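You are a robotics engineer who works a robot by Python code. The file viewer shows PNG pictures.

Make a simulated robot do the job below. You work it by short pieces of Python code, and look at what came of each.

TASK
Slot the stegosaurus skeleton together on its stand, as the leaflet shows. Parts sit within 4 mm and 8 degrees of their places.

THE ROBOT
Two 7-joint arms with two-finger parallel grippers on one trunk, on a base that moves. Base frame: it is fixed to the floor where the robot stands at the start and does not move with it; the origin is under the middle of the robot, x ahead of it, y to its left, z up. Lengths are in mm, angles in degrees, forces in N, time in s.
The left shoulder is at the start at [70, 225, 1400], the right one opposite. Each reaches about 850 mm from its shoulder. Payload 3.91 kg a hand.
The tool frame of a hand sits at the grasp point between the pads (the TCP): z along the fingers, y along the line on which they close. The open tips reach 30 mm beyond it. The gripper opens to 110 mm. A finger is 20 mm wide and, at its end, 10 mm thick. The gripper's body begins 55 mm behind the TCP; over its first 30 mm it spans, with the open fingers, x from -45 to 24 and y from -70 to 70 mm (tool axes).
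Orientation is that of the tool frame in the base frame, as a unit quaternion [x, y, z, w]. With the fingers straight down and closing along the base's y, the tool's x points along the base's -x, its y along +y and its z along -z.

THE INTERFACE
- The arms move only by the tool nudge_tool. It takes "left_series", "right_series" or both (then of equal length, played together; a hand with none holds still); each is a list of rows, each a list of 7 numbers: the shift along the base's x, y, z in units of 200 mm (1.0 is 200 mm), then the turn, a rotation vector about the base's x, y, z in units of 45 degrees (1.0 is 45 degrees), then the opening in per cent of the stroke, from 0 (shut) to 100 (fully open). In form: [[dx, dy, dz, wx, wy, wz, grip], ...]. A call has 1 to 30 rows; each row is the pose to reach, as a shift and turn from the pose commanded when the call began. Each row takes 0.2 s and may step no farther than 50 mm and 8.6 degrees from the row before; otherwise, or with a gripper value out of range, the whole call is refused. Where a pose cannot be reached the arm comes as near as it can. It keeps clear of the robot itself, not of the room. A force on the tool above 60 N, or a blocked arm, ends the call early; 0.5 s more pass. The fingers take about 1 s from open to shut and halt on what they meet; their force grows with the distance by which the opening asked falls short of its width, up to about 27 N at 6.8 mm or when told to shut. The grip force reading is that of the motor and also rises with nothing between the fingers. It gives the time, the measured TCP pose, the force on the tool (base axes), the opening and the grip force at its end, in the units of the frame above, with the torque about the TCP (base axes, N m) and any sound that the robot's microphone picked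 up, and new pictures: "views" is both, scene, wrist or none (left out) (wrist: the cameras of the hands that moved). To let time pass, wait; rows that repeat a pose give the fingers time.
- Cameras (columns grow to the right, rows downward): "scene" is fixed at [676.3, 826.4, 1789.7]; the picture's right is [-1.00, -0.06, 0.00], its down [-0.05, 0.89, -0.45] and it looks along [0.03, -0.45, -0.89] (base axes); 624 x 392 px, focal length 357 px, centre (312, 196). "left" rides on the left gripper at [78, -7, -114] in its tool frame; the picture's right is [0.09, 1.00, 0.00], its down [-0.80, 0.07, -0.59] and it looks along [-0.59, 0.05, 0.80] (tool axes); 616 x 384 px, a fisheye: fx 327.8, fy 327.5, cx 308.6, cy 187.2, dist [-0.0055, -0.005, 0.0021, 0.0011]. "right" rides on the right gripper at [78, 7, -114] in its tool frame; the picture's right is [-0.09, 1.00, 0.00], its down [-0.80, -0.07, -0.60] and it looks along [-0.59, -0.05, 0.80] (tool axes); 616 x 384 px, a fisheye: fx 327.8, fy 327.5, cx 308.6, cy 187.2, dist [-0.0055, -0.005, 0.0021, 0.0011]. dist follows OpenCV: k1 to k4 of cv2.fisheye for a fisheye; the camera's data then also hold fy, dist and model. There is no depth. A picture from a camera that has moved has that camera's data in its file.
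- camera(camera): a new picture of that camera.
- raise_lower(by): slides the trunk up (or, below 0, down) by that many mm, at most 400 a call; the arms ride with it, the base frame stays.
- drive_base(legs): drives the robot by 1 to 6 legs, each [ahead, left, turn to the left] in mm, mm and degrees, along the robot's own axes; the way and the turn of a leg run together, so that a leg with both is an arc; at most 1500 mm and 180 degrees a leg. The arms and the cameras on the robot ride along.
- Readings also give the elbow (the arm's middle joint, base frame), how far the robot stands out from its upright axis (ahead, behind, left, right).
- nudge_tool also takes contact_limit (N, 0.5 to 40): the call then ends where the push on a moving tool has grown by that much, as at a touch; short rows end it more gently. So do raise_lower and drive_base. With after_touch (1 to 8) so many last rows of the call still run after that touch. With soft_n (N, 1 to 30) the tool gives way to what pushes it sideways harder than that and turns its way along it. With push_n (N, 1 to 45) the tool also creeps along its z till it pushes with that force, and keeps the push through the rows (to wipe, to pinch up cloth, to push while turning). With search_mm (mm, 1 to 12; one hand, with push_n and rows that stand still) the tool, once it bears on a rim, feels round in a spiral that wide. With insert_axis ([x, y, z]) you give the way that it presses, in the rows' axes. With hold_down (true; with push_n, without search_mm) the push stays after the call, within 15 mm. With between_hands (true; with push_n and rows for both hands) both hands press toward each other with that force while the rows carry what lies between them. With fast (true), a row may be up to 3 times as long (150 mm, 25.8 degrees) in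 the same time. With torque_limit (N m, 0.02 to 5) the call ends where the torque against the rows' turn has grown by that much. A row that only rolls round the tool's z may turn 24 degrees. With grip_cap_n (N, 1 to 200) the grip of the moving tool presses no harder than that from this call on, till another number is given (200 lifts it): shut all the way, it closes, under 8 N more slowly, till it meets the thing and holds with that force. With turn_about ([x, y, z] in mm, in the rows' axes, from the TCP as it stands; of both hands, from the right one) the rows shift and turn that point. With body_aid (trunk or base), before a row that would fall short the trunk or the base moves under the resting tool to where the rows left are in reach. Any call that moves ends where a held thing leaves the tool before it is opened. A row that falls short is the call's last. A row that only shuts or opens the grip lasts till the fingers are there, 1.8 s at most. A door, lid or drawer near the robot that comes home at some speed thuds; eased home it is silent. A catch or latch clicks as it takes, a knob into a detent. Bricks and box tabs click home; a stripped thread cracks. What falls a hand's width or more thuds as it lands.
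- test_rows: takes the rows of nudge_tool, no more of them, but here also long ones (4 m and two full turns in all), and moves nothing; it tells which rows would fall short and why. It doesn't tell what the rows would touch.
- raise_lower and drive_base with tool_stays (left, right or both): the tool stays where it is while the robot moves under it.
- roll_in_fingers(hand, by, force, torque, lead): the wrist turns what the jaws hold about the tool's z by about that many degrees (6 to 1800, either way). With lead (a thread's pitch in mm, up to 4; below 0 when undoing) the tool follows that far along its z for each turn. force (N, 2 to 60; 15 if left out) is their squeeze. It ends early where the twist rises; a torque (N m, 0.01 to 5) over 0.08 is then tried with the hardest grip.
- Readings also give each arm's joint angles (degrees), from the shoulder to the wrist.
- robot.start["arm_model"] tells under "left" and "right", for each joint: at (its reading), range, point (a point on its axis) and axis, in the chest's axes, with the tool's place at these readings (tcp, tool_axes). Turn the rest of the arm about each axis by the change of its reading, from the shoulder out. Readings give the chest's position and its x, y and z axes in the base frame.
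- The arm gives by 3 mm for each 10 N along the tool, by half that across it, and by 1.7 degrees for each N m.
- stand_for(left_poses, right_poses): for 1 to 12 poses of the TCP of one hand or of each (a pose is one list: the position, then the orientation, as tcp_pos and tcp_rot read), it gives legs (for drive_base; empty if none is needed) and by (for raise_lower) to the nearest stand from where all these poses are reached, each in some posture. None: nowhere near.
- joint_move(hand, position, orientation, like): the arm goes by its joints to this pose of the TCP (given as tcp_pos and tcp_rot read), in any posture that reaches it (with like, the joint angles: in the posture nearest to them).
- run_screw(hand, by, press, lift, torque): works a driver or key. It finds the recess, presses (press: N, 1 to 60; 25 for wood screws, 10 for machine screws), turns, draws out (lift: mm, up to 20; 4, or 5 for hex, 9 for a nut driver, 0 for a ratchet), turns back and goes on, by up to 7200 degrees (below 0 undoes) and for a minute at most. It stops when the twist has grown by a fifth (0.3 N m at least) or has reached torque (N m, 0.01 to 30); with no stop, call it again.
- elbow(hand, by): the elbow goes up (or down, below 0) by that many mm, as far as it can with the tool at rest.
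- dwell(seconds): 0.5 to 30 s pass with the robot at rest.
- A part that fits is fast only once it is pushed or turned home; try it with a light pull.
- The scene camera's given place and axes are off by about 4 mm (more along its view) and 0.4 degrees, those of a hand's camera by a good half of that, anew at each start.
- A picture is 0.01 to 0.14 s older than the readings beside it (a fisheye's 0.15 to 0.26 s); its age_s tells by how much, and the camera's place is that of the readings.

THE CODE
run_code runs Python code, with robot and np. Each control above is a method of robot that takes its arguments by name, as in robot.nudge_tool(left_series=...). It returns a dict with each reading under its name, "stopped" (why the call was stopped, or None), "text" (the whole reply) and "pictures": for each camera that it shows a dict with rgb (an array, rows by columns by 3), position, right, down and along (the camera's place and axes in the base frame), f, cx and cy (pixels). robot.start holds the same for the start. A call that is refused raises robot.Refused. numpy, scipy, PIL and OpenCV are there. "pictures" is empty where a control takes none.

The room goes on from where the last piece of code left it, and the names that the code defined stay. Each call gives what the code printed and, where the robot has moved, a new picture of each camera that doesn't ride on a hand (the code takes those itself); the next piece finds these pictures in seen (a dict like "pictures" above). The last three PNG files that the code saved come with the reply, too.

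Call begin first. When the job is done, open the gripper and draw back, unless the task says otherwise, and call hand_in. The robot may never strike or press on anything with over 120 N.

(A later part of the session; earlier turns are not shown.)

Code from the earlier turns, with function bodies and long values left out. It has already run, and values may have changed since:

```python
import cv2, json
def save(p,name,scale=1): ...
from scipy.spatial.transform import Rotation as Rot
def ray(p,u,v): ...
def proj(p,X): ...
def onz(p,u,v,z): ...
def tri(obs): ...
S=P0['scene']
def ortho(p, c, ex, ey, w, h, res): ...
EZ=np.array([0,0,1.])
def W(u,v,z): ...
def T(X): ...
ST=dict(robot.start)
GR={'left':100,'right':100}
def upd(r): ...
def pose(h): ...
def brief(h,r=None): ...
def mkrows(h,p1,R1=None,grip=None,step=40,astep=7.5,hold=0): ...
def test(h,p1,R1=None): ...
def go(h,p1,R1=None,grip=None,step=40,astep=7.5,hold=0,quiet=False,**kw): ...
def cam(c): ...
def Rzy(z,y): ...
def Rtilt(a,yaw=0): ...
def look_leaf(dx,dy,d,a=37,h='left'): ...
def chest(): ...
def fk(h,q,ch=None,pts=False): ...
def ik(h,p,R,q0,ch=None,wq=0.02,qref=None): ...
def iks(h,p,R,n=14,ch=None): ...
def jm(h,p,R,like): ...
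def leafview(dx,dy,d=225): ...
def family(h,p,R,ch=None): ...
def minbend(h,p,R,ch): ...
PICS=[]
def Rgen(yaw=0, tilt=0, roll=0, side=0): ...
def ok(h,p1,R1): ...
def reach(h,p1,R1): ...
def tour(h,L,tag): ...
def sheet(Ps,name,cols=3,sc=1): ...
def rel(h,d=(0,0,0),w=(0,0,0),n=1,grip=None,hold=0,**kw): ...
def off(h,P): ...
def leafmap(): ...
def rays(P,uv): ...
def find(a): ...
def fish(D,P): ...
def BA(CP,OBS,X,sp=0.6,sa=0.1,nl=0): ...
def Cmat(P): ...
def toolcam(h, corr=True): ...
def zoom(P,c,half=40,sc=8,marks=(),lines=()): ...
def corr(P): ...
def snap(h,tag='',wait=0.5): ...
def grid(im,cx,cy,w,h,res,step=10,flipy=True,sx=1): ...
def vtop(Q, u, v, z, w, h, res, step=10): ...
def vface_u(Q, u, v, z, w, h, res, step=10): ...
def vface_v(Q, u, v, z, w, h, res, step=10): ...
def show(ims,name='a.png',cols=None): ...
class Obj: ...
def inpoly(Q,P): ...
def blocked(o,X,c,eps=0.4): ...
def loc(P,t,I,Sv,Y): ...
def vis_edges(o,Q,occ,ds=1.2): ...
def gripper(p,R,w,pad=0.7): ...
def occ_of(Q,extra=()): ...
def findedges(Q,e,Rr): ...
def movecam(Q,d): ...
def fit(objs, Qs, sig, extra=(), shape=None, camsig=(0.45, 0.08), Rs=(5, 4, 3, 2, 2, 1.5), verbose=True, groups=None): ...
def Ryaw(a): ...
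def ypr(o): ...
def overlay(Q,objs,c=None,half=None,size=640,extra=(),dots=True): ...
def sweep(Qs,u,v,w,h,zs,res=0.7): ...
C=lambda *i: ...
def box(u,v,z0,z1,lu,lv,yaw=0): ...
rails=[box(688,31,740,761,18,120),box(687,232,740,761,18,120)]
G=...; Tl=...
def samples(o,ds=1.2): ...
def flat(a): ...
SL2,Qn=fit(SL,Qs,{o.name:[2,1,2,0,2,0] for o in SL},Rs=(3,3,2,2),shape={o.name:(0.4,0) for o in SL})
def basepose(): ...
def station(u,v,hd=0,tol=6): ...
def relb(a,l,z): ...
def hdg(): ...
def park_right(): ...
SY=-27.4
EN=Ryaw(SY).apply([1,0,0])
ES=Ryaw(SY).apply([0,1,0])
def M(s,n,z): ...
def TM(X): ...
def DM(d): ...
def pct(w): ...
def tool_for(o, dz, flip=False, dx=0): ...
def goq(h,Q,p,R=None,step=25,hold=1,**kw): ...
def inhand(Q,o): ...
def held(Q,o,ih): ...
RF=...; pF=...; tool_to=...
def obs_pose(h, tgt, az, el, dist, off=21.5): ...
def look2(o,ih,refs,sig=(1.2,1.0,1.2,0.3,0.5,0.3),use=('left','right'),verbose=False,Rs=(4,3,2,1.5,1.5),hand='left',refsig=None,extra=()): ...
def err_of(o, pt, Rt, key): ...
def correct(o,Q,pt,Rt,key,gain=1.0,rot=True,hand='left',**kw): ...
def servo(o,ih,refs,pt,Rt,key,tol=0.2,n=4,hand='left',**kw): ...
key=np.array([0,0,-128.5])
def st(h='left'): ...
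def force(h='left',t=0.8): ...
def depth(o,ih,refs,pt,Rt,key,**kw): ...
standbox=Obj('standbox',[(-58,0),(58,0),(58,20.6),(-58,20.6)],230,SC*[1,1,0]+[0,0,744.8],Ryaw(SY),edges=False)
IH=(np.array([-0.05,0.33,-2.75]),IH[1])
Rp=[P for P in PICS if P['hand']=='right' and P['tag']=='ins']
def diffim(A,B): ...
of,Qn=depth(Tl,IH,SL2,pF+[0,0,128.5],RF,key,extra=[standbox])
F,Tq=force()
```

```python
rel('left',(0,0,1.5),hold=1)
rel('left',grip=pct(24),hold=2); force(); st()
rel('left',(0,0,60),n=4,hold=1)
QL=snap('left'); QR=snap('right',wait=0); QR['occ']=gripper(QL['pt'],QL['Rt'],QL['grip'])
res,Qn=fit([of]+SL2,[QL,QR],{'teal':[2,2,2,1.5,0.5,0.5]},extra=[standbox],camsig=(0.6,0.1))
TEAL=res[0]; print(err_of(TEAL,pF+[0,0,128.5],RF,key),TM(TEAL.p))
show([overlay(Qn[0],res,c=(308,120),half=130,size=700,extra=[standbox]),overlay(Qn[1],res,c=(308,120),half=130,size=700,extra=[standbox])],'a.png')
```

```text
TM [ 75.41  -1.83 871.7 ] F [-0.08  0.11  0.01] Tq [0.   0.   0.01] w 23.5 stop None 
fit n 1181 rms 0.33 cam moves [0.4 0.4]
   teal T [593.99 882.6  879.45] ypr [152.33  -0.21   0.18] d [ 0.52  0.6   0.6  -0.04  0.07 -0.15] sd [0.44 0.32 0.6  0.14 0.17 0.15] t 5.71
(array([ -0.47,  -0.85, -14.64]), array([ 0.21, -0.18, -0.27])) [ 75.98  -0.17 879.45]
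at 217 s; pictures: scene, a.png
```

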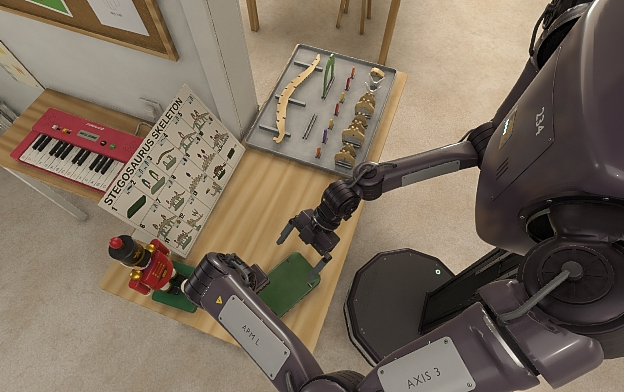

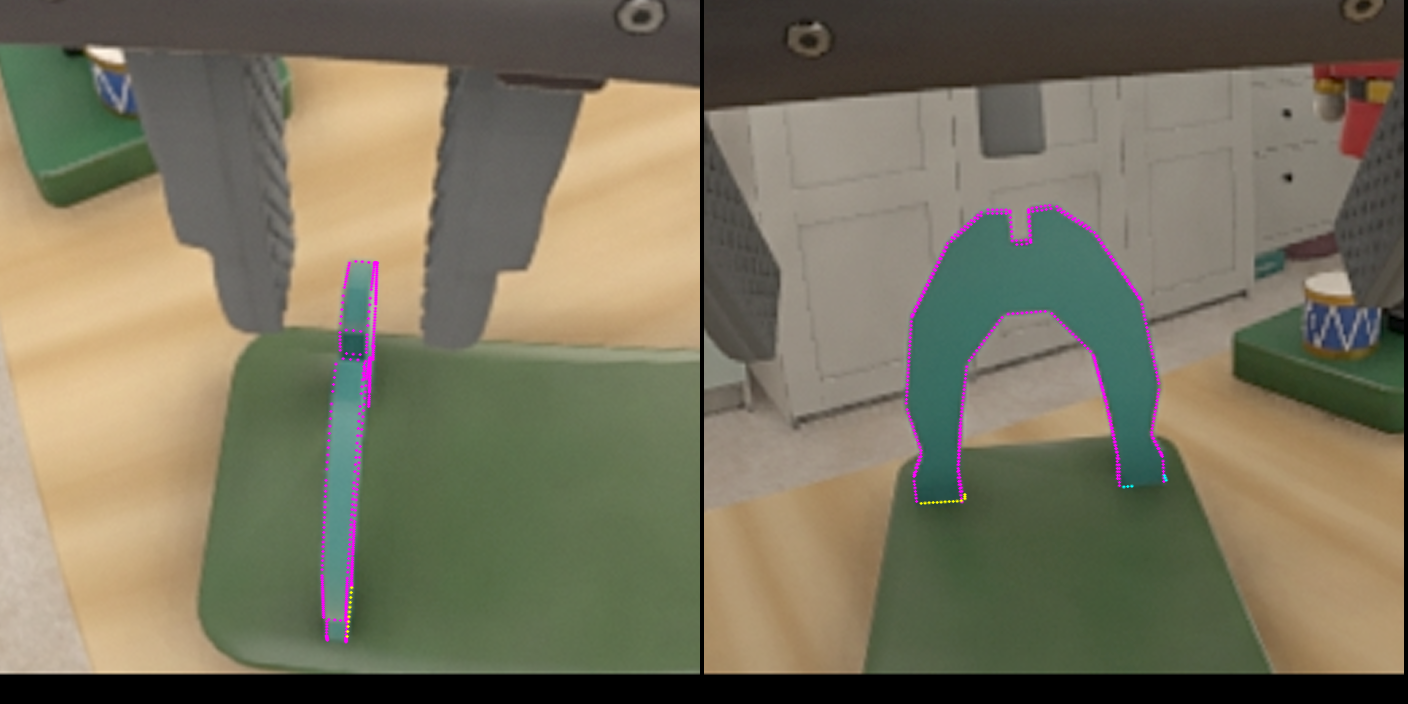

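```python
print(T(onz(S,958/2.5,160/2.5,0)),T(onz(S,905/2.5,85/2.5,0)))
FIX=(1e-4,1e-4)
def approach(o,dz,flip,opening,hover=55,extra=(),dx=0,others=(),sig0=(2,2,1.5,0.5,0.5,0.7)):
    p,R=tool_for(o,dz,flip,dx)
    for pp in (p+[0,0,hover],p):
        okk,t=reach('left',pp,R)
        if not okk: print('NOT IN REACH',t); return None
    go('left',p+[0,0,hover],R,grip=pct(opening),hold=2,quiet=True)
    Q=snap('left','pick')
    (o2,),Qn=fit([o],[Q],{o.name:list(sig0)},extra=list(extra)+list(others),camsig=FIX,Rs=(5,4,3,2,1.5))
    im=[overlay(Qn[0],[o2],extra=list(extra)+list(others),size=500)]
    om=o.cp(p=o.p+o.R.apply(o.R.inv().apply(o2.p-o.p)*[0.5,0.8,0.3]))
    p,R=tool_for(om,dz,flip,dx)
    r=goq('left',Q,p+[0,0,hover*0.5],R,step=15); Q=snap('left','pick')
    r=goq('left',Q,p,R,step=8,contact_limit=6)
    for i in range(3):
        Q=snap('left','pick')
        (o3,),Qn=fit([om],[Q],{o.name:[1,2,0.7,0.3,0.3,0.5]},extra=list(extra)+list(others),camsig=FIX,Rs=(4,3,2,1.5),verbose=False)
        ih=inhand(Q,o3); print('inhand',ih[0],np.degrees(ih[1].as_rotvec()))
        want=np.array([dx*(1 if not flip else -1),0,dz]); e=ih[0]-want
        if (abs(e[1])<0.6 and abs(e[0])<1.2 and abs(e[2])<1.3) or r['stopped'] or i==2: break
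        rel('left',Q['Rt'].apply(e*0.85),hold=1)
    im.append(overlay(Qn[0],[o3],extra=list(extra)+list(others),c=(308,130),half=90,size=500)); show(im,'a.png')
    print('F',force()[0])
    return o3,ih
def grasp(o,extra=(),lift=18,up=80,pre=12):
    rel('left',grip=pct(pre),hold=1); r=rel('left',grip=0,hold=2); F,_=force(); print('closed',ST['left_grip_width'],ST['left_grip_force'],F)
    r=rel('left',(0,0,lift),n=6,contact_limit=6); print('lift',r['stopped'],ST['left_ft_force'])
    if not r['stopped']: rel('left',(0,0,up),n=max(1,int(up/25)+1))
    return not r['stopped']
def to_tray(v,u=120,hd=0,z=1020,yaw=-45):
    park_right()
    p=pose('left')[0]
    if p[2]<z-5: go('left',[p[0],p[1],z],quiet=True)
    go('left',relb(510,200,z),Rgen(yaw),quiet=True)
    station(u,v,hd)
to_tray(-120)
g=approach(G,-3,True,26,extra=rails)
```

```text
[ 618.6  -986.44    0.  ] [  843.95 -1223.56     0.  ]
base [ 118.29 -118.17] 0.2
fit n 567 rms 0.42 cam moves [0.]
   green T [689.82  32.15 894.08] ypr [90.62  0.14  0.16] d [ 0.21 -0.98 -0.6   0.16  0.11  0.11] sd [0.56 0.09 0.83 0.16 0.4  0.16] t 5.67
inhand [ 1.48  0.02 -2.18] [-179.88   -0.07   -0.12]
inhand [-0.87  0.18 -2.92] [-179.83   -0.14   -0.16]
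F [0.02 0.02 0.18]
at 238 s; pictures: scene, a.png
```

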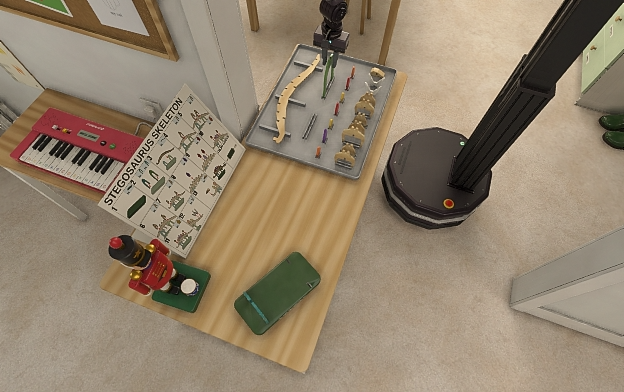

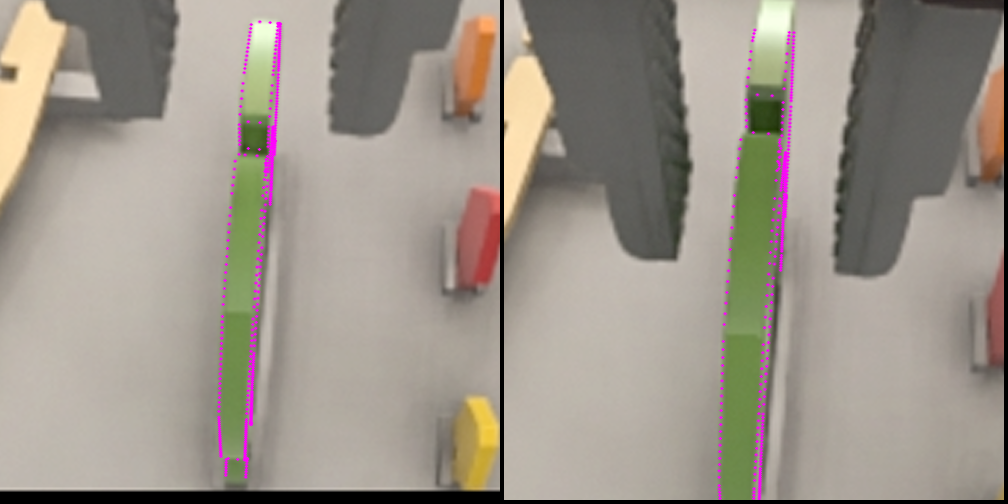

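```python
IH=(np.array([-0.7,0.3,-3.0]),g[1][1])
if grasp(G,up=85):
    go('left',relb(500,170,1000),Rgen(-45),quiet=True)
    station(70,500)
    pR=(SL2[2].p+SL2[3].p)/2; pR[2]=765.6
    key=np.array([0,0,-148.])
    p,R=tool_to(pR+[0,0,148+25],RF,IH); print(reach('left',p,R))
    go('left',p,R,hold=2)
    po,Ro=obs_pose('right',pR+[0,0,50],62,25,340); print(T(po),reach('right',po,Ro))
    go('right',po,Ro,hold=2)
    of,Qn=servo(G,IH,SL2+[TEAL],pR+[0,0,148+10],RF,key,n=1,extra=[standbox.cp(p=standbox.p-[0,0,0.3])])
    of,Qn=servo(G,IH,SL2+[TEAL],pR+[0,0,148+3.5],RF,key,extra=[standbox.cp(p=standbox.p-[0,0,0.3])])
    show([overlay(Qn[0],[of]+SL2,c=SL2[3].p,half=40),overlay(Qn[1],[of]+SL2,c=pR,half=65)],'a.png')
```

```text
closed 5.4 27.5 [0.03 0.04 0.32]
lift None [0.6, -0.5, -1.0]
left T [ 616.18   53.45 1003.1 ] z [ 0.  0. -1.] y [0.7  0.71 0.  ] F [-0.28 -1.13  0.  ] w 5.4 gf 27.3 J [ 72  35 -94  83 -74 -13  92] stop None
   err 3.5 0.3
base [ 65.87 500.43] 0.3
(True, 'every row is in reach')
left T [526.42 749.87 933.9 ] z [-0.    0.01 -1.  ] y [0.46 0.89 0.  ] F [ 0.41  0.02 -0.6 ] w 5.4 gf 26.9 J [ 63  46 -94  85 -64 -17  98] stop None
   err 4.2 0.3
[448.91 591.52 930.29] (True, 'every row is in reach')
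right T [449.84 588.18 929.  ] z [ 0.32  0.61 -0.72] y [-0.88  0.47  0.  ] F [-0.13 -0.25 -0.1 ] w 110.1 gf 0.3 J [-14  -2 -25  94 -27 -44 -14] stop None
   err 3.7 0.2
err s,n,z [ 2.43  1.95 13.09] rot [ 0.05 -0.04 -0.6 ] inhand [-1.04  0.22 -1.62]
err s,n,z [-1.59  0.52  1.23] rot [-0.27  0.22  0.27] inhand [-0.98  0.23 -1.68]
err s,n,z [-1.63  0.41  7.73] rot [-0.28  0.22  0.27] inhand [-0.97  0.23 -1.66]
err s,n,z [-1.62 -0.77  0.48] rot [ 0.11 -0.25 -0.21] inhand [-0.96  0.22 -1.79]
err s,n,z [-0.11  1.37 -0.49] rot [-0.33  0.13  0.29] inhand [-0.82  0.19 -2.02]
err s,n,z [-0.57 -2.14 -0.73] rot [ 0.5  -0.03 -0.15] inhand [-0.85  0.2  -2.1 ]
err s,n,z [0.37 2.22 0.44] rot [-0.33  0.04  0.09] inhand [-0.78  0.2  -1.97]
at 264 s; pictures: scene, a.png
```

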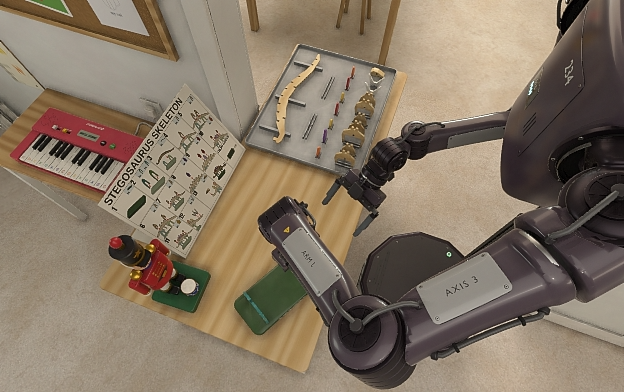

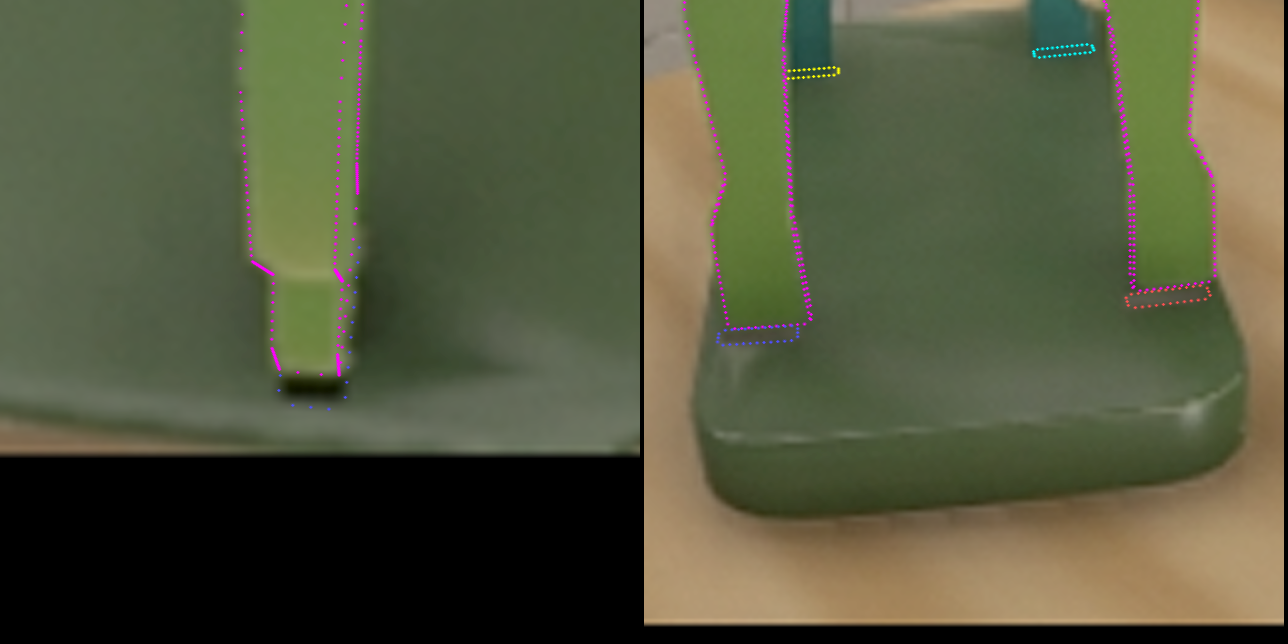

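```python
IH=(np.array([-0.85,0.2,-1.9]),IH[1])
sb=[standbox.cp(p=standbox.p-[0,0,0.3])]
def servo(o,ih,refs,pt,Rt,key,tol=0.25,n=5,hand='left',rtol=0.45,ztol=1.2,**kw):
    for i in range(n+1):
        of,Qn,rf=look2(o,ih,refs,hand=hand,**kw); e,w=err_of(of,pt,Rt,key); ih2=inhand(Qn[0],of)
        print('err s,n,z',e,'rot',w,'inhand',ih2[0])
        tl=np.broadcast_to(tol,2); rt=np.broadcast_to(rtol,3)
        if ((np.abs(e[:2])<tl).all() and abs(e[2])<ztol and (np.abs(w)<rt).all()) or i==n: break
        wc=np.where(np.abs(w)>rt,-(w-np.sign(w)*0.2),0); wv=wc[0]*ES+wc[1]*EN+wc[2]*EZ
        ec=-np.where(np.abs(e)>1.5,e-np.sign(e)*0.4,e*0.73); ec[:2]*=np.abs(e[:2])>tl*0.6
        if abs(e[2])<ztol*0.6: ec[2]=0
        k=of.w(key); d=ec[0]*ES+ec[1]*EN+ec[2]*EZ+Rot.from_rotvec(np.radians(wv)).apply(Qn[0]['pt']-k)-(Qn[0]['pt']-k)
        print('      cmd',ec,wc)
        rel(hand,d,wv,max(2,int(np.ceil(max(np.linalg.norm(d)/5,np.linalg.norm(wv)/2)))),hold=1)
    return of,Qn
of,Qn=servo(G,IH,SL2+[TEAL],pR+[0,0,148+3.5],RF,key,extra=sb)
```

```text
err s,n,z [0.48 2.22 0.35] rot [-0.31  0.05  0.09] inhand [-0.82  0.21 -1.86]
      cmd [-0.35 -1.82  0.  ] [0. 0. 0.]
err s,n,z [-0.03 -0.76  0.25] rot [-0.16 -0.02  0.03] inhand [-0.98  0.2  -1.78]
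      cmd [0.   0.56 0.  ] [0. 0. 0.]
err s,n,z [ 0.62 -0.86  0.24] rot [-0.19  0.02  0.06] inhand [-1.01  0.22 -1.78]
      cmd [-0.45  0.63  0.  ] [0. 0. 0.]
err s,n,z [0.39 0.65 0.26] rot [-0.21  0.04  0.01] inhand [-0.99  0.22 -1.77]
      cmd [-0.29 -0.47  0.  ] [0. 0. 0.]
err s,n,z [0.68 0.51 1.36] rot [-0.2  -0.01  0.1 ] inhand [-0.96  0.23 -1.71]
      cmd [-0.49 -0.38 -0.99] [0. 0. 0.]
err s,n,z [-0.16  0.31  0.23] rot [-0.18  0.03  0.02] inhand [-0.99  0.21 -1.78]
at 271 s; pictures: scene
```

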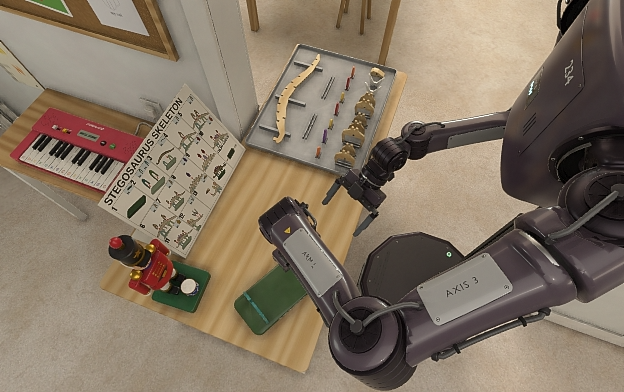

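```python
force(); st()
r=rel('left',(0,0,-8),n=8,hold=1,contact_limit=4); force(); st()
if not r['stopped']:
    r=rel('left',(0,0,-16),n=12,hold=1,contact_limit=9); force(); st()
of,Qn=depth(G,IH,SL2+[TEAL],pR+[0,0,148],RF,key,extra=sb)
```

```text
TM [-75.7   -0.71 915.1 ] F [ 0.01 -0.08 -0.11] Tq [-0.01 -0.04 -0.03] w 5.4 stop None 
  TM [-75.98  -2.12 912.  ] F [0.03 0.16 0.05] Tq [-0.01 -0.01  0.03] w 5.4 stop None 
  pos err [ 0.26 -0.24  0.28] rot [-0.17  0.03  0.13] inhand [-0.91  0.22 -1.88]
at 274 s; pictures: scene
```

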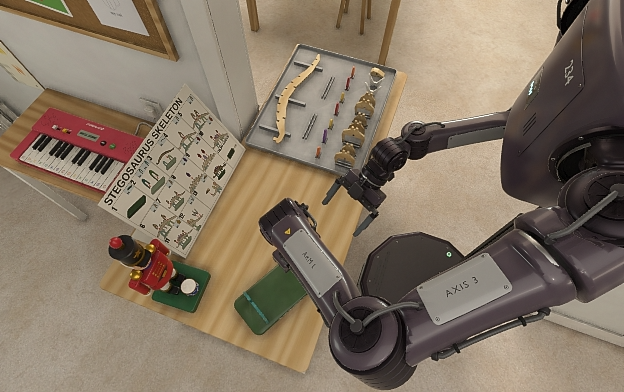

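```python
print([l for l in r['text'].split('\n') if not l.startswith(('left_','right_'))])
def path(pts,h='left',**kw):
    # pts: list of (s,n,z) shifts from the commanded pose
    rows=[[float(x) for x in (a*ES+b*EN+c*EZ)/200]+[0.,0.,0.,float(GR[h])] for a,b,c in pts]
    return upd(robot.nudge_tool(**{h+'_series':rows},**kw))
def wiggle(As,An,z0,z1,n=24,per=6,per2=17,lim=5,h='left'):
    pts=[(As*np.sin(2*np.pi*i/per),An*np.sin(2*np.pi*i/per2),z0+(z1-z0)*i/n) for i in range(1,n+1)]+[(0,0,z1)]*2
    return path(pts,h,contact_limit=lim)
r=wiggle(0.9,0.6,-0.4,-2.0); print(r['stopped']); force(); st()
of,Qn=depth(G,IH,SL2+[TEAL],pR+[0,0,148],RF,key,extra=sb)
```

```text
['t: 272.7', "left joints allow a turn about the tool's z of: [290.0, -80.0]", 'trunk travel left (down, up): [-921.0, 19.0]', 'robot x, y, heading: [211.7, 458.3, -17.0]', 'stands out: [525.0, 265.0, 491.0, 283.0]', 'chest position: [218.8, 457.0, 1426.3]', 'chest axes: [[0.9563, -0.2924, -0.0031], [0.2924, 0.9563, -0.0013], [0.0034, 0.0003, 1.0]]', "stopped in row 4 (left hand): the force on the tool changed by as much as was asked; the commanded pose now lies on the row's line, as far along as the tool got"]
stopped in row 25 (left hand): the force on the tool changed by as much as was asked; the commanded pose now lies on the row's line, as far along as the tool got
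  TM [-77.04  -1.78 911.2 ] F [ 0.44 -0.83  4.8 ] Tq [0.08 0.09 0.03] w 5.4 stop None 
  pos err [-0.34  0.09  0.4 ] rot [-0.04  0.29 -0.07] inhand [-0.99  0.19 -1.82]
at 281 s; pictures: scene
```

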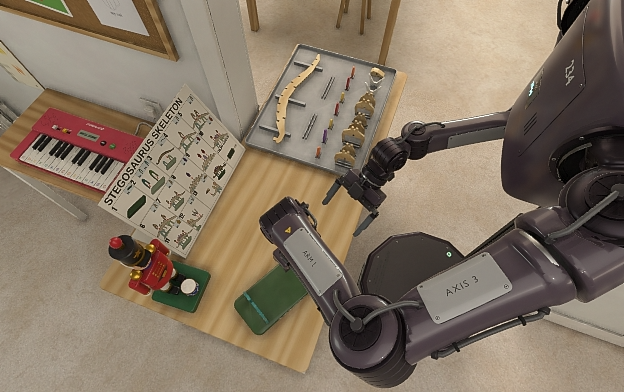

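```python
rel('left',(0,0,6),n=3,hold=1)
po,Ro=obs_pose('right',pR+[0,0,5],62,30,255,off=30); print(T(po),reach('right',po,Ro))
print('tips',TM(po+Ro.apply([[0,65,30],[0,-65,30],[-45,0,-55],[-45,0,-150]])))
```

```text
[484.96 659.34 838.37] (True, 'every row is in reach')
tips [[-156.73  -59.05  812.39]
 [-158.09   70.94  812.39]
 [-160.94    5.91  908.5 ]
 [-208.43    5.41  990.78]]
at 282 s; pictures: scene
```

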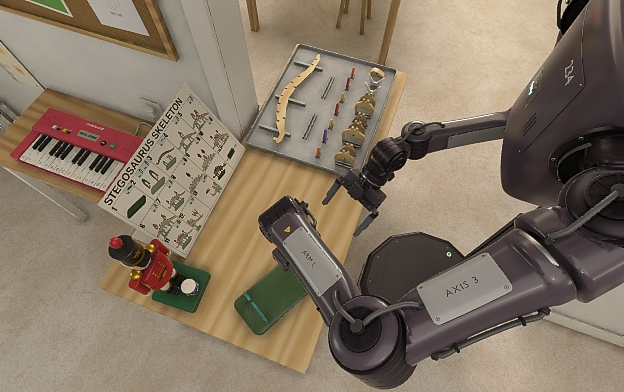

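```python
go('right',po,Ro,hold=2)
of,Qn=depth(G,IH,SL2+[TEAL],pR+[0,0,148],RF,key,extra=sb)
def bright(im,g=0.6,k=1.0): return (255*np.clip(k*im/255.,0,1)**g).astype(np.uint8)
def mview_s(Q,s,n,z,w,h,res,step=10): return grid(bright(ortho(Q,M(s,n,z),EN,-EZ,w,h,res)),n,z,w,h,res,step,True,1)   # plane s=const
def mview_n(Q,s,n,z,w,h,res,step=10): return grid(bright(ortho(Q,M(s,n,z),-ES,-EZ,w,h,res)),s,z,w,h,res,step,True,-1)  # plane n=const
def mview_z(Q,s,n,z,w,h,res,step=10): return grid(bright(ortho(Q,M(s,n,z),EN,-ES,w,h,res)),n,s,w,h,res,step,True,1)
show([mview_s(Qn[1],-79,n,770,36,30,0.05,5) for n in (-46,46)]+[mview_z(Qn[1],-76,n,765.6,36,20,0.05,5) for n in (-46,46)],'a.png',2)
```

```text
right T [484.52 662.14 835.2 ] z [ 0.23  0.44 -0.87] y [-0.88  0.47  0.01] F [ 0.24 -0.76 -0.3 ] w 110.1 gf 0.1 J [ 13  -7 -47  57 -15 -40   0] stop None
   err 4.3 0.3
  pos err [-0.68  1.21  4.72] rot [-0.1   0.15  0.1 ] inhand [-0.86  0.2  -2.13]
at 285 s; pictures: scene, a.png
```

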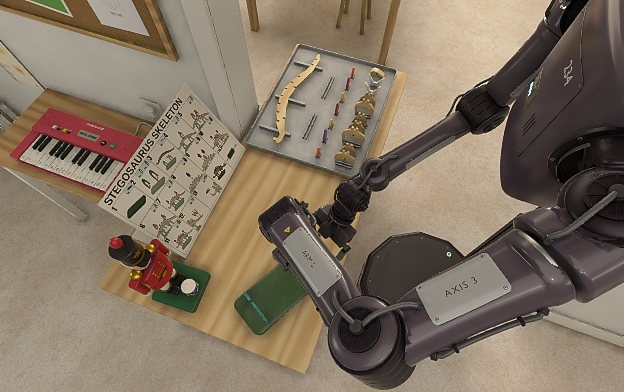

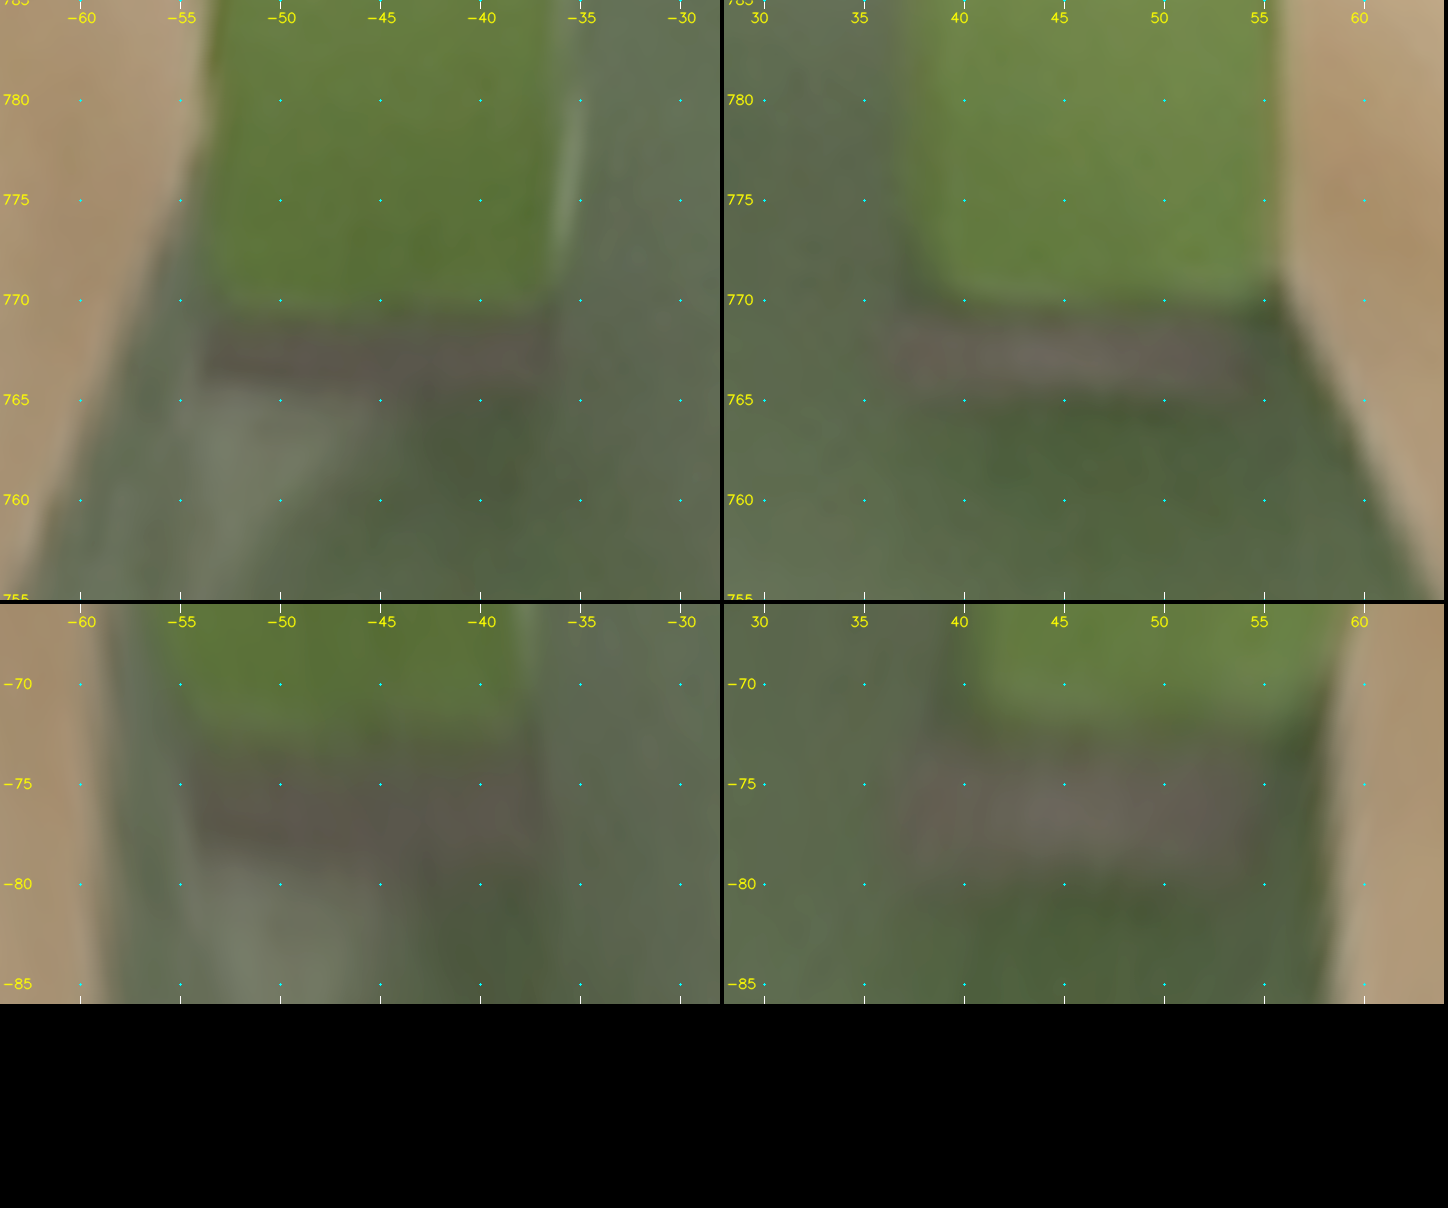

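```python
for o,sn in zip(SL2,[(76.05,39.75),(76.05,-39.75),(-76.05,45.8),(-76.05,-45.9)]):
    o.p=M(sn[0],sn[1],765.6); o.R=flat(SY); o.half=np.array([[9.2,3.15],[9.2,-3.15]])
pR=M(-76.05,0,765.6)
def lissa(As,An,z,n=28,fs=4,fn=1,ph=0,lim=6,h='left'):
    pts=[(As*np.sin(2*np.pi*fs*i/n)*min(1,i/2),An*np.sin(2*np.pi*fn*i/n+ph)*min(1,i/2),z) for i in range(1,n+1)]+[(0,0,z)]
    return path(pts,h,contact_limit=lim)
def down(d,lim=3,h='left',per=0.6):
    r=rel(h,(0,0,-d),n=min(28,max(2,int(np.ceil(d/per)))),hold=2,contact_limit=lim); return r['stopped'] is None
of,Qn=servo(G,IH,SL2+[TEAL],pR+[0,0,148+2],RF,key,extra=sb,tol=0.3)
okk=down(6); force(); st()
of,Qn=depth(G,IH,SL2+[TEAL],pR+[0,0,148],RF,key,extra=sb)
if not okk:
    r=lissa(1.0,0.9,-0.5); force(); st()
    of,Qn=depth(G,IH,SL2+[TEAL],pR+[0,0,148],RF,key,extra=sb)
    okk=down(3); force(); st()
    of,Qn=depth(G,IH,SL2+[TEAL],pR+[0,0,148],RF,key,extra=sb)
print(okk)
```

```text
err s,n,z [-0.66  1.04  2.68] rot [-0.11  0.14  0.1 ] inhand [-0.81  0.19 -2.11]
      cmd [ 0.48 -0.76 -2.28] [0. 0. 0.]
err s,n,z [1.53 0.08 0.93] rot [-0.13  0.09  0.02] inhand [-0.81  0.2  -2.12]
      cmd [-1.13 -0.   -0.68] [0. 0. 0.]
err s,n,z [ 0.4  -0.74 -0.26] rot [-0.12  0.15  0.08] inhand [-0.76  0.21 -2.17]
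      cmd [-0.29  0.54  0.  ] [0. 0. 0.]
err s,n,z [-0.6  -0.62 -0.32] rot [-0.12  0.08  0.09] inhand [-0.82  0.22 -2.16]
      cmd [0.44 0.45 0.  ] [0. 0. 0.]
err s,n,z [-0.51 -0.64 -0.24] rot [-0.12  0.09  0.12] inhand [-0.8   0.23 -2.17]
      cmd [0.38 0.47 0.  ] [0. 0. 0.]
err s,n,z [-0.14  0.07 -0.7 ] rot [-0.19  0.04  0.04] inhand [-0.68  0.21 -2.31]
  TM [-75.28  -1.27 912.6 ] F [0.25 0.15 0.24] Tq [-0.03  0.04 -0.02] w 5.4 stop None 
  pos err [-0.07 -0.2   0.97] rot [-0.24  0.08 -0.07] inhand [-0.71  0.19 -2.38]
  TM [-76.97  -1.28 913.7 ] F [ 0.02 -0.26 -0.09] Tq [0.01 0.03 0.01] w 5.4 stop None 
  pos err [-0.6   0.72  1.  ] rot [-0.15  0.13  0.15] inhand [-0.75  0.2  -2.32]
  TM [-77.54  -1.   912.4 ] F [0.14 0.07 0.23] Tq [0.04 0.   0.02] w 5.4 stop None 
  pos err [-0.73  0.43  0.69] rot [-0.02  0.11  0.08] inhand [-0.85  0.2  -2.15]
False
at 304 s; pictures: scene
```

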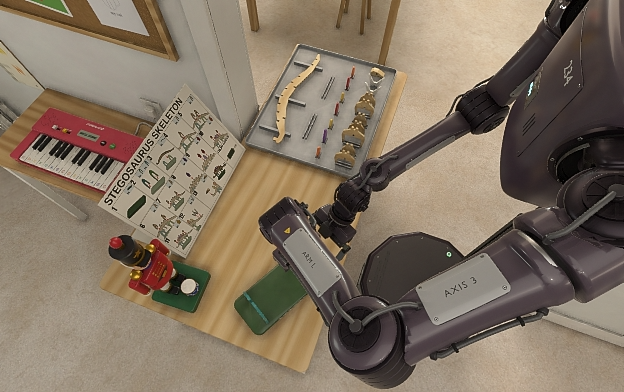

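```python
def preload(Fw=1.6,h='left',maxd=4,step=0.5):
    d=0; F=force(h)[0]
    while F[2]<Fw and d<maxd:
        rel(h,(0,0,-step),hold=1); d+=step; F=force(h)[0]
    print('  preload',round(d,1),DM(F)); return F[2]>=Fw
path([(0.3,-0.2,0)]*2)
c=preload()
of,Qn=depth(G,IH,SL2+[TEAL],pR+[0,0,148],RF,key,extra=sb)
if c:
    r=lissa(1.3,1.2,0); force(); st()
    of,Qn=depth(G,IH,SL2+[TEAL],pR+[0,0,148],RF,key,extra=sb)
    r=lissa(1.3,1.2,0,fs=1,fn=4); force(); st()
    of,Qn=depth(G,IH,SL2+[TEAL],pR+[0,0,148],RF,key,extra=sb)
```

```text
preload 1.0 [0.11 0.83 2.86]
  pos err [-0.27  0.33  0.69] rot [-0.13  0.14  0.11] inhand [-0.82  0.22 -2.19]
  TM [-77.67  -2.84 911.1 ] F [-0.06 -0.28  3.22] Tq [ 0.17 -0.04 -0.01] w 5.4 stop None 
  pos err [-0.47 -1.31  0.39] rot [0.32 0.08 0.16] inhand [-0.81  0.25 -2.19]
  TM [-75.85  -0.43 911.8 ] F [-0.39  0.02 -0.29] Tq [ 0.04 -0.06  0.01] w 5.4 stop None 
  pos err [-0.34 -0.03  0.88] rot [0.15 0.08 0.14] inhand [-0.65  0.22 -2.5 ]
at 323 s; pictures: scene
```

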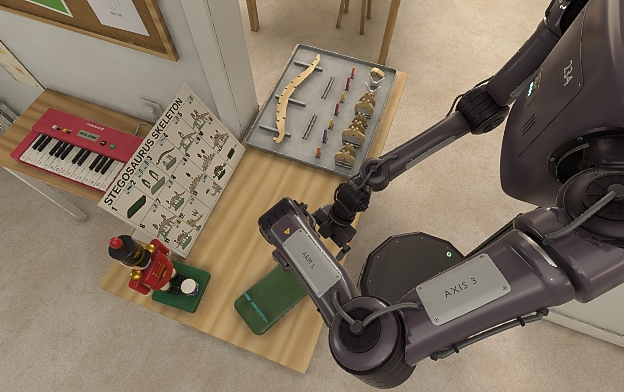

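```python
Qc=Qn
rel('left',(0,0,8),n=3); rel('left',14*ES,n=3,hold=1)
of,Qn=depth(G,IH,SL2+[TEAL],pR+[0,0,148],RF,key,extra=sb)
show([mview_z(q,-76,n,765.6,32,18,0.05,5) for q in (Qc[0],Qn[0],Qn[1]) for n in (-46,46)],'a.png',2)
```

```text
pos err [14.4   0.12  8.51] rot [0.28 0.04 0.05] inhand [-1.1   0.24 -1.73]
at 325 s; pictures: scene, a.png
```

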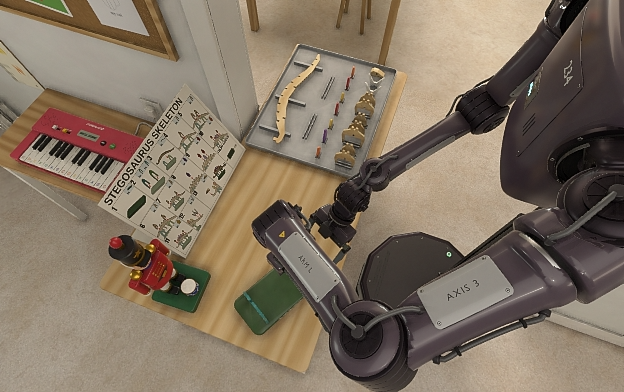

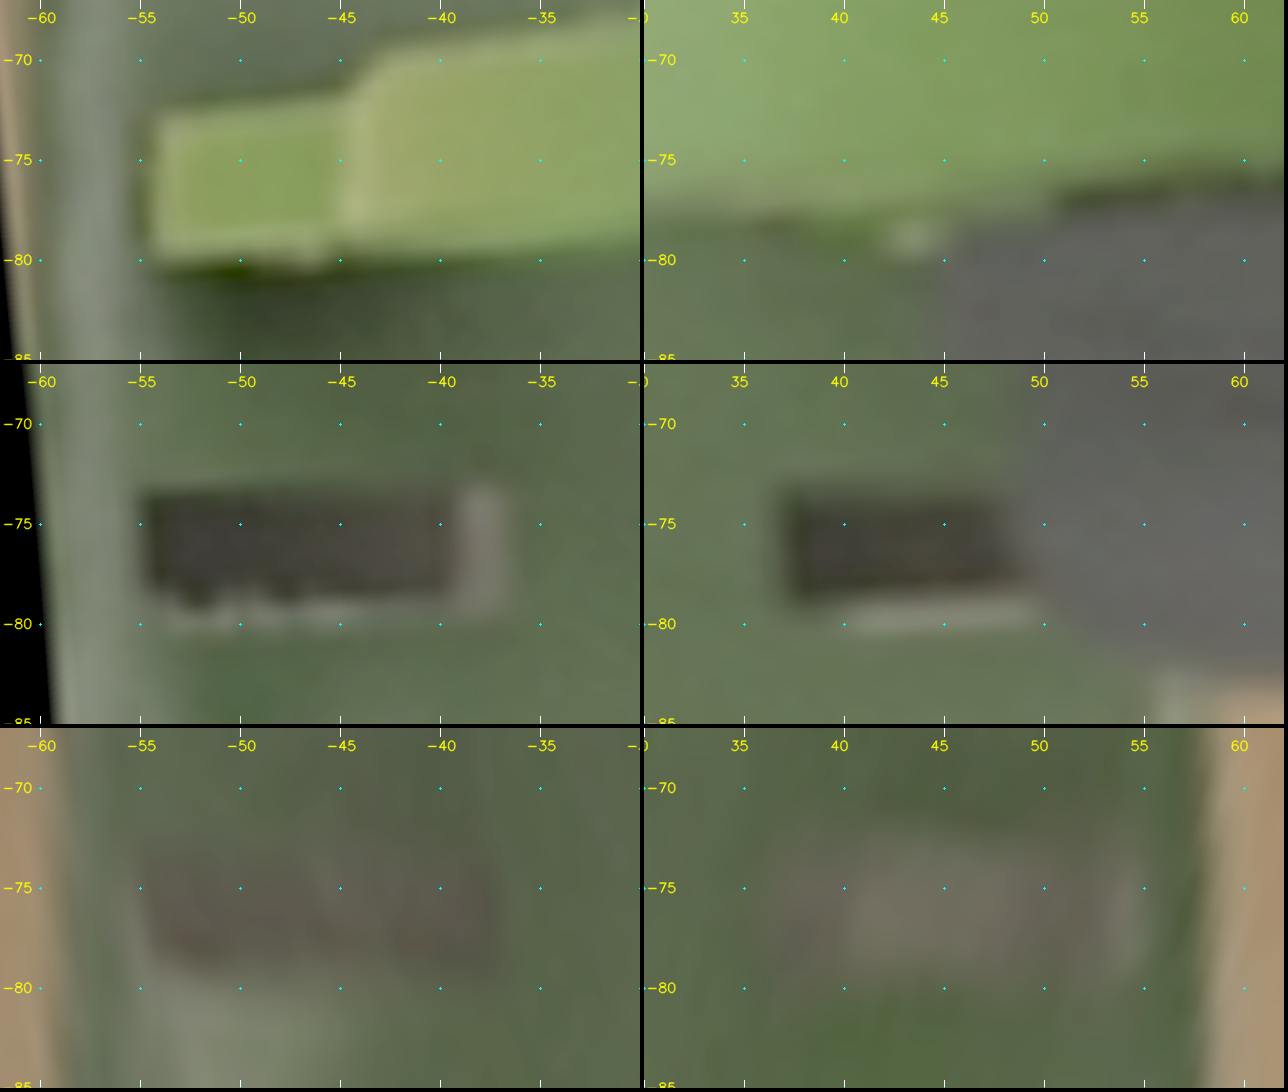

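```python
def seek(As,An,Ay=0,push=2,fs=4,fn=1,fy=3,n=28,ph=0,h='left',**kw):
    rows=[]
    for i in list(range(1,n+1))+[0,0]:
        e=min(1,i/2,(n-i+1)/2) if i else 0
        d=e*As*np.sin(2*np.pi*fs*i/n)*ES+e*An*np.sin(2*np.pi*fn*i/n+ph)*EN
        rows.append([float(x) for x in d/200]+[0.,0.,float(e*Ay*np.sin(2*np.pi*fy*i/n+1+ph)/45),float(GR[h])])
    r=upd(robot.nudge_tool(**{h+'_series':rows},push_n=push,**kw))
    ex=[l for l in r['text'].split('\n') if not l.startswith(('left_','right_','t:','trunk','robot x','stands','chest','left joints','right joints'))]
    st(h); 
    if ex: print('  ',ex)
    return r
IH=(np.array([-0.8,0.22,-2.2]),IH[1])
tgt=M(-76.45,-0.1,765.6+148+2); RF2=Ryaw(SY+180-0.2)
of,Qn=servo(G,IH,SL2+[TEAL],tgt,RF2,key,extra=sb,tol=0.4,rtol=[0.45,0.45,0.22])
okk=down(6); st()
if not okk: r=seek(0.9,0.8,0.3)
of,Qn=depth(G,IH,SL2+[TEAL],pR+[0,0,148],RF,key,extra=sb)
```

```text
err s,n,z [14.8   0.11  6.48] rot [0.25 0.06 0.26] inhand [-0.99  0.22 -1.71]
      cmd [-14.4   -0.    -6.08] [ 0.    0.   -0.06]
err s,n,z [-1.11 -0.61  0.05] rot [0.14 0.08 0.28] inhand [-0.73  0.21 -2.3 ]
      cmd [0.81 0.45 0.  ] [ 0.    0.   -0.08]
err s,n,z [ 0.18 -0.37 -0.85] rot [0.15 0.09 0.27] inhand [-0.46  0.19 -2.79]
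      cmd [-0.    0.27  0.62] [ 0.    0.   -0.07]
err s,n,z [ 0.7   0.19 -0.48] rot [0.23 0.11 0.22] inhand [-0.73  0.21 -2.35]
      cmd [-0.51 -0.    0.  ] [ 0.    0.   -0.02]
err s,n,z [ 0.14 -0.69  0.84] rot [0.19 0.08 0.22] inhand [-0.65  0.19 -2.43]
      cmd [-0.    0.5  -0.61] [ 0.    0.   -0.02]
err s,n,z [-0.77  0.31  0.4 ] rot [0.15 0.09 0.27] inhand [-0.8   0.22 -2.27]
  TM [-76.49   0.07 913.2 ] F [-0.07 -0.78  0.8 ] Tq [ 0.02 -0.11 -0.04] w 5.4 stop stopped in row 6 (left hand): the force on the tool changed by as much as was asked; the commanded pose now lies on the row's line, as far along as the tool got 
  TM [-76.41  -0.29 901.4 ] F [ 0.5  -0.49  0.8 ] Tq [ 0.13  0.01 -0.03] w 5.4 stop None 
  pos err [-0.27 -0.03 -9.85] rot [ 0.41  0.13 -0.12] inhand [-0.8   0.2  -2.19]
at 341 s; pictures: scene
```

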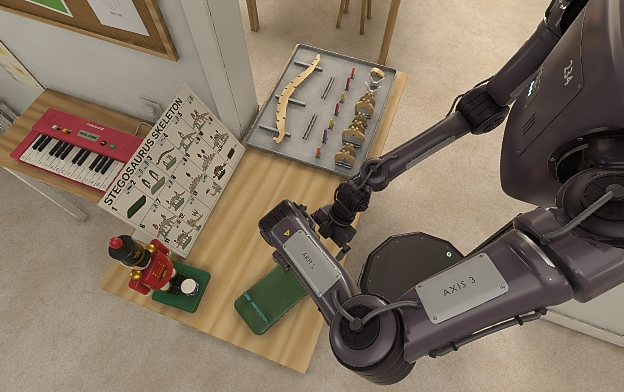

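```python
def home(F=12,n=12,h='left',**kw):
    r=upd(robot.nudge_tool(**{h+'_series':[[0.]*6+[float(GR[h])]]*n},push_n=F,**kw)); st(h); force(h); st(h); return r
r=home(5); r=home(12)
of,Qn=depth(G,IH,SL2+[TEAL],pR+[0,0,148],RF,key,extra=sb)
```

```text
TM [-76.7    0.42 897.4 ] F [ 0.16 -2.83  5.  ] Tq [ 0.09  0.08 -0.03] w 5.4 stop None 
  TM [-76.84   0.42 897.4 ] F [ 0.55 -2.78  5.72] Tq [ 0.06  0.11 -0.03] w 5.4 stop None 
  TM [-76.77   0.21 897.2 ] F [ 0.45 -4.66 11.1 ] Tq [0.04 0.04 0.01] w 5.4 stop None 
  TM [-76.77   0.21 897.2 ] F [ 0.27 -4.28 10.5 ] Tq [ 0.05  0.04 -0.02] w 5.4 stop None 
  pos err [ -0.64  -0.33 -14.1 ] rot [ 0.1   0.06 -0.22] inhand [-0.43  0.15 -2.9 ]
at 349 s; pictures: scene
```

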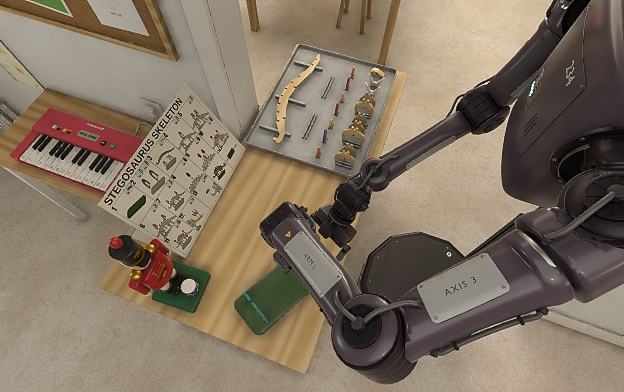

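```python
def release(w=24,up=60,unload=True):
    if unload:
        F=force()[0]
        if F[2]>2: rel('left',(0,0,(F[2]-1)*0.33),n=2,hold=1)
    rel('left',grip=pct(w),hold=2); force(); st()
    r=rel('left',(0,0,up),n=max(2,int(up/10)),hold=1,contact_limit=6)
    if r['stopped']: print('STOP',r['stopped'])
release()
Q1=snap('left')
po,Ro=obs_pose('right',pR+[0,0,80],62,25,340); go('right',po,Ro,hold=2,quiet=True)
Q2=snap('right'); Q2['occ']=gripper(Q1['pt'],Q1['Rt'],Q1['grip'])
po,Ro=obs_pose('left',M(0,0,840),-27,40,290); print(TM(po),reach('left',po,Ro)); 
go('left',pose('left')[0]-40*EN,grip=100,quiet=True)
go('left',po,Ro,hold=2); Q3=snap('left')
res,Qn=fit([of,TEAL],[Q1,Q2,Q3],{'teal':[1,1,1,1,0.5,0.5],'green':[1,1,1,1.5,0.5,0.5]},extra=sb,camsig=(0.5,0.1))
GREEN,TEAL=res
for o in res: print(o.name,TM(o.p),TM(o.w([0,0,-110])),DM(np.degrees((o.R*RF.inv()).as_rotvec())))
show([overlay(q,res,c=(308,120),half=130,size=520,extra=sb) for q in Qn],'a.png')
```

```text
TM [-77.54  -0.72 896.3 ] F [-0.11  0.07 -0.11] Tq [-0.04 -0.02  0.01] w 23.8 stop None 
[  6.31 -99.26 963.44] (True, 'every row is in reach')
left T [475.21 866.2  964.1 ] z [ 0.42 -0.22 -0.88] y [ 0.46  0.89 -0.  ] F [ 0.03 -0.1  -0.9 ] w 110.3 gf 0.0 J [ 44  84 -90 106 -18  -8  72] stop None
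   err 1.4 0.3
fit n 3268 rms 0.3 cam moves [0.2 0.6 0.4]
   green T [524.02 747.75 898.05] ypr [152.51   0.02   0.09] d [ 0.15 -0.89 -1.46  0.14  0.12  0.13] sd [0.37 0.35 0.39 0.11 0.16 0.1 ] t 5.67
   teal T [593.44 882.31 879.73] ypr [152.52  -0.15   0.12] d [ 0.35  0.51  0.27 -0.06  0.06  0.18] sd [0.44 0.41 0.45 0.14 0.18 0.13] t 5.71
green [-75.94  -0.23 898.05] [-76.11  -0.18 788.05] [-0.02 -0.09 -0.09]
teal [ 75.47  -0.52 879.73] [ 75.25  -0.8  769.73] [ 0.15 -0.12 -0.08]
at 362 s; pictures: scene, a.png
```

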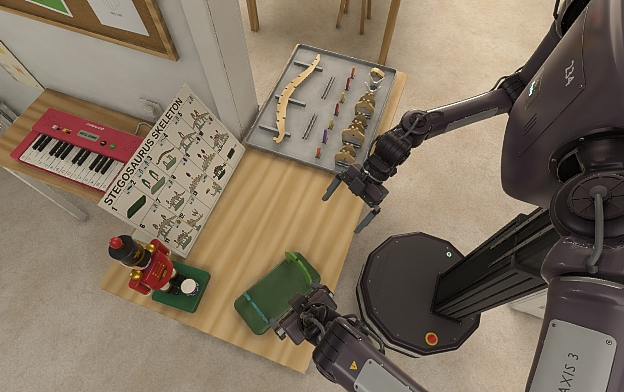

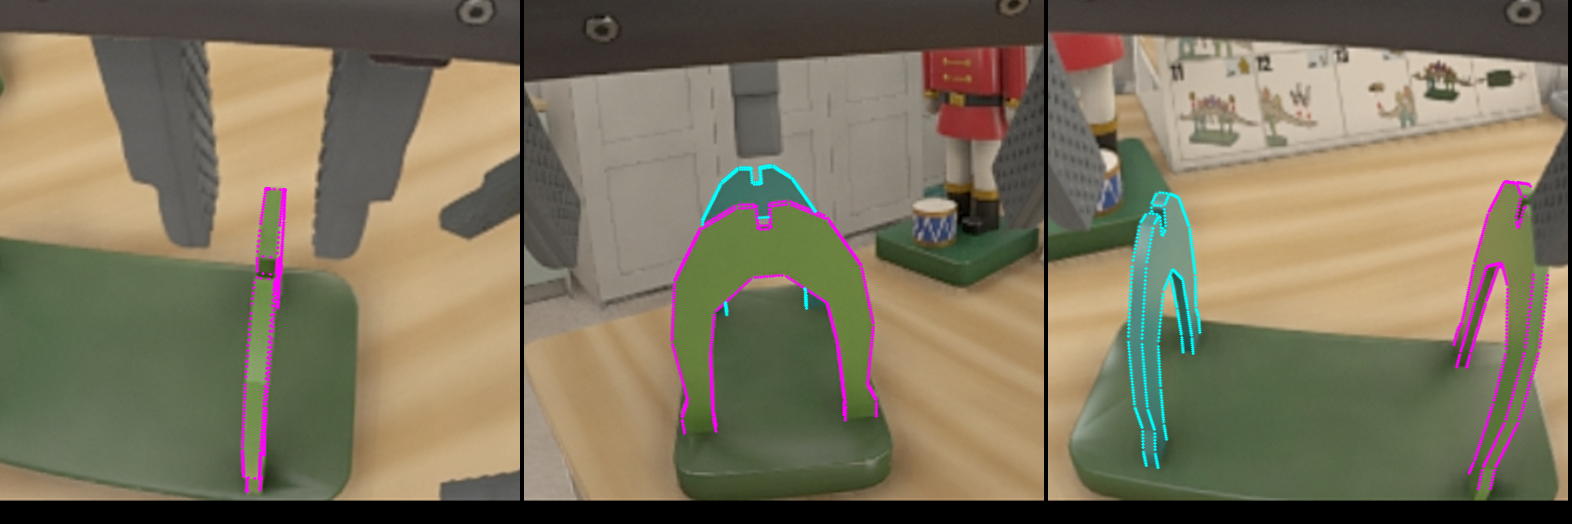

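```python
show([vtop(corr(PICS[22]),800,30,768,300,110,0.2),vtop(corr(PICS[23]),800,210,768,300,110,0.2),vtop(corr(PICS[24]),800,240,768,300,110,0.2)],'a.png',1)
print(robot.stand_for(left_poses=[[float(x) for x in list(W(825,125,785))+list(Rgen(-90).as_quat())]])['text'])
```

```text
legs: [[0.0, -375.0, 0.0], [0.0, 0.0, -60.0]]
by: -400.0
at 362 s; pictures: scene, a.png
```

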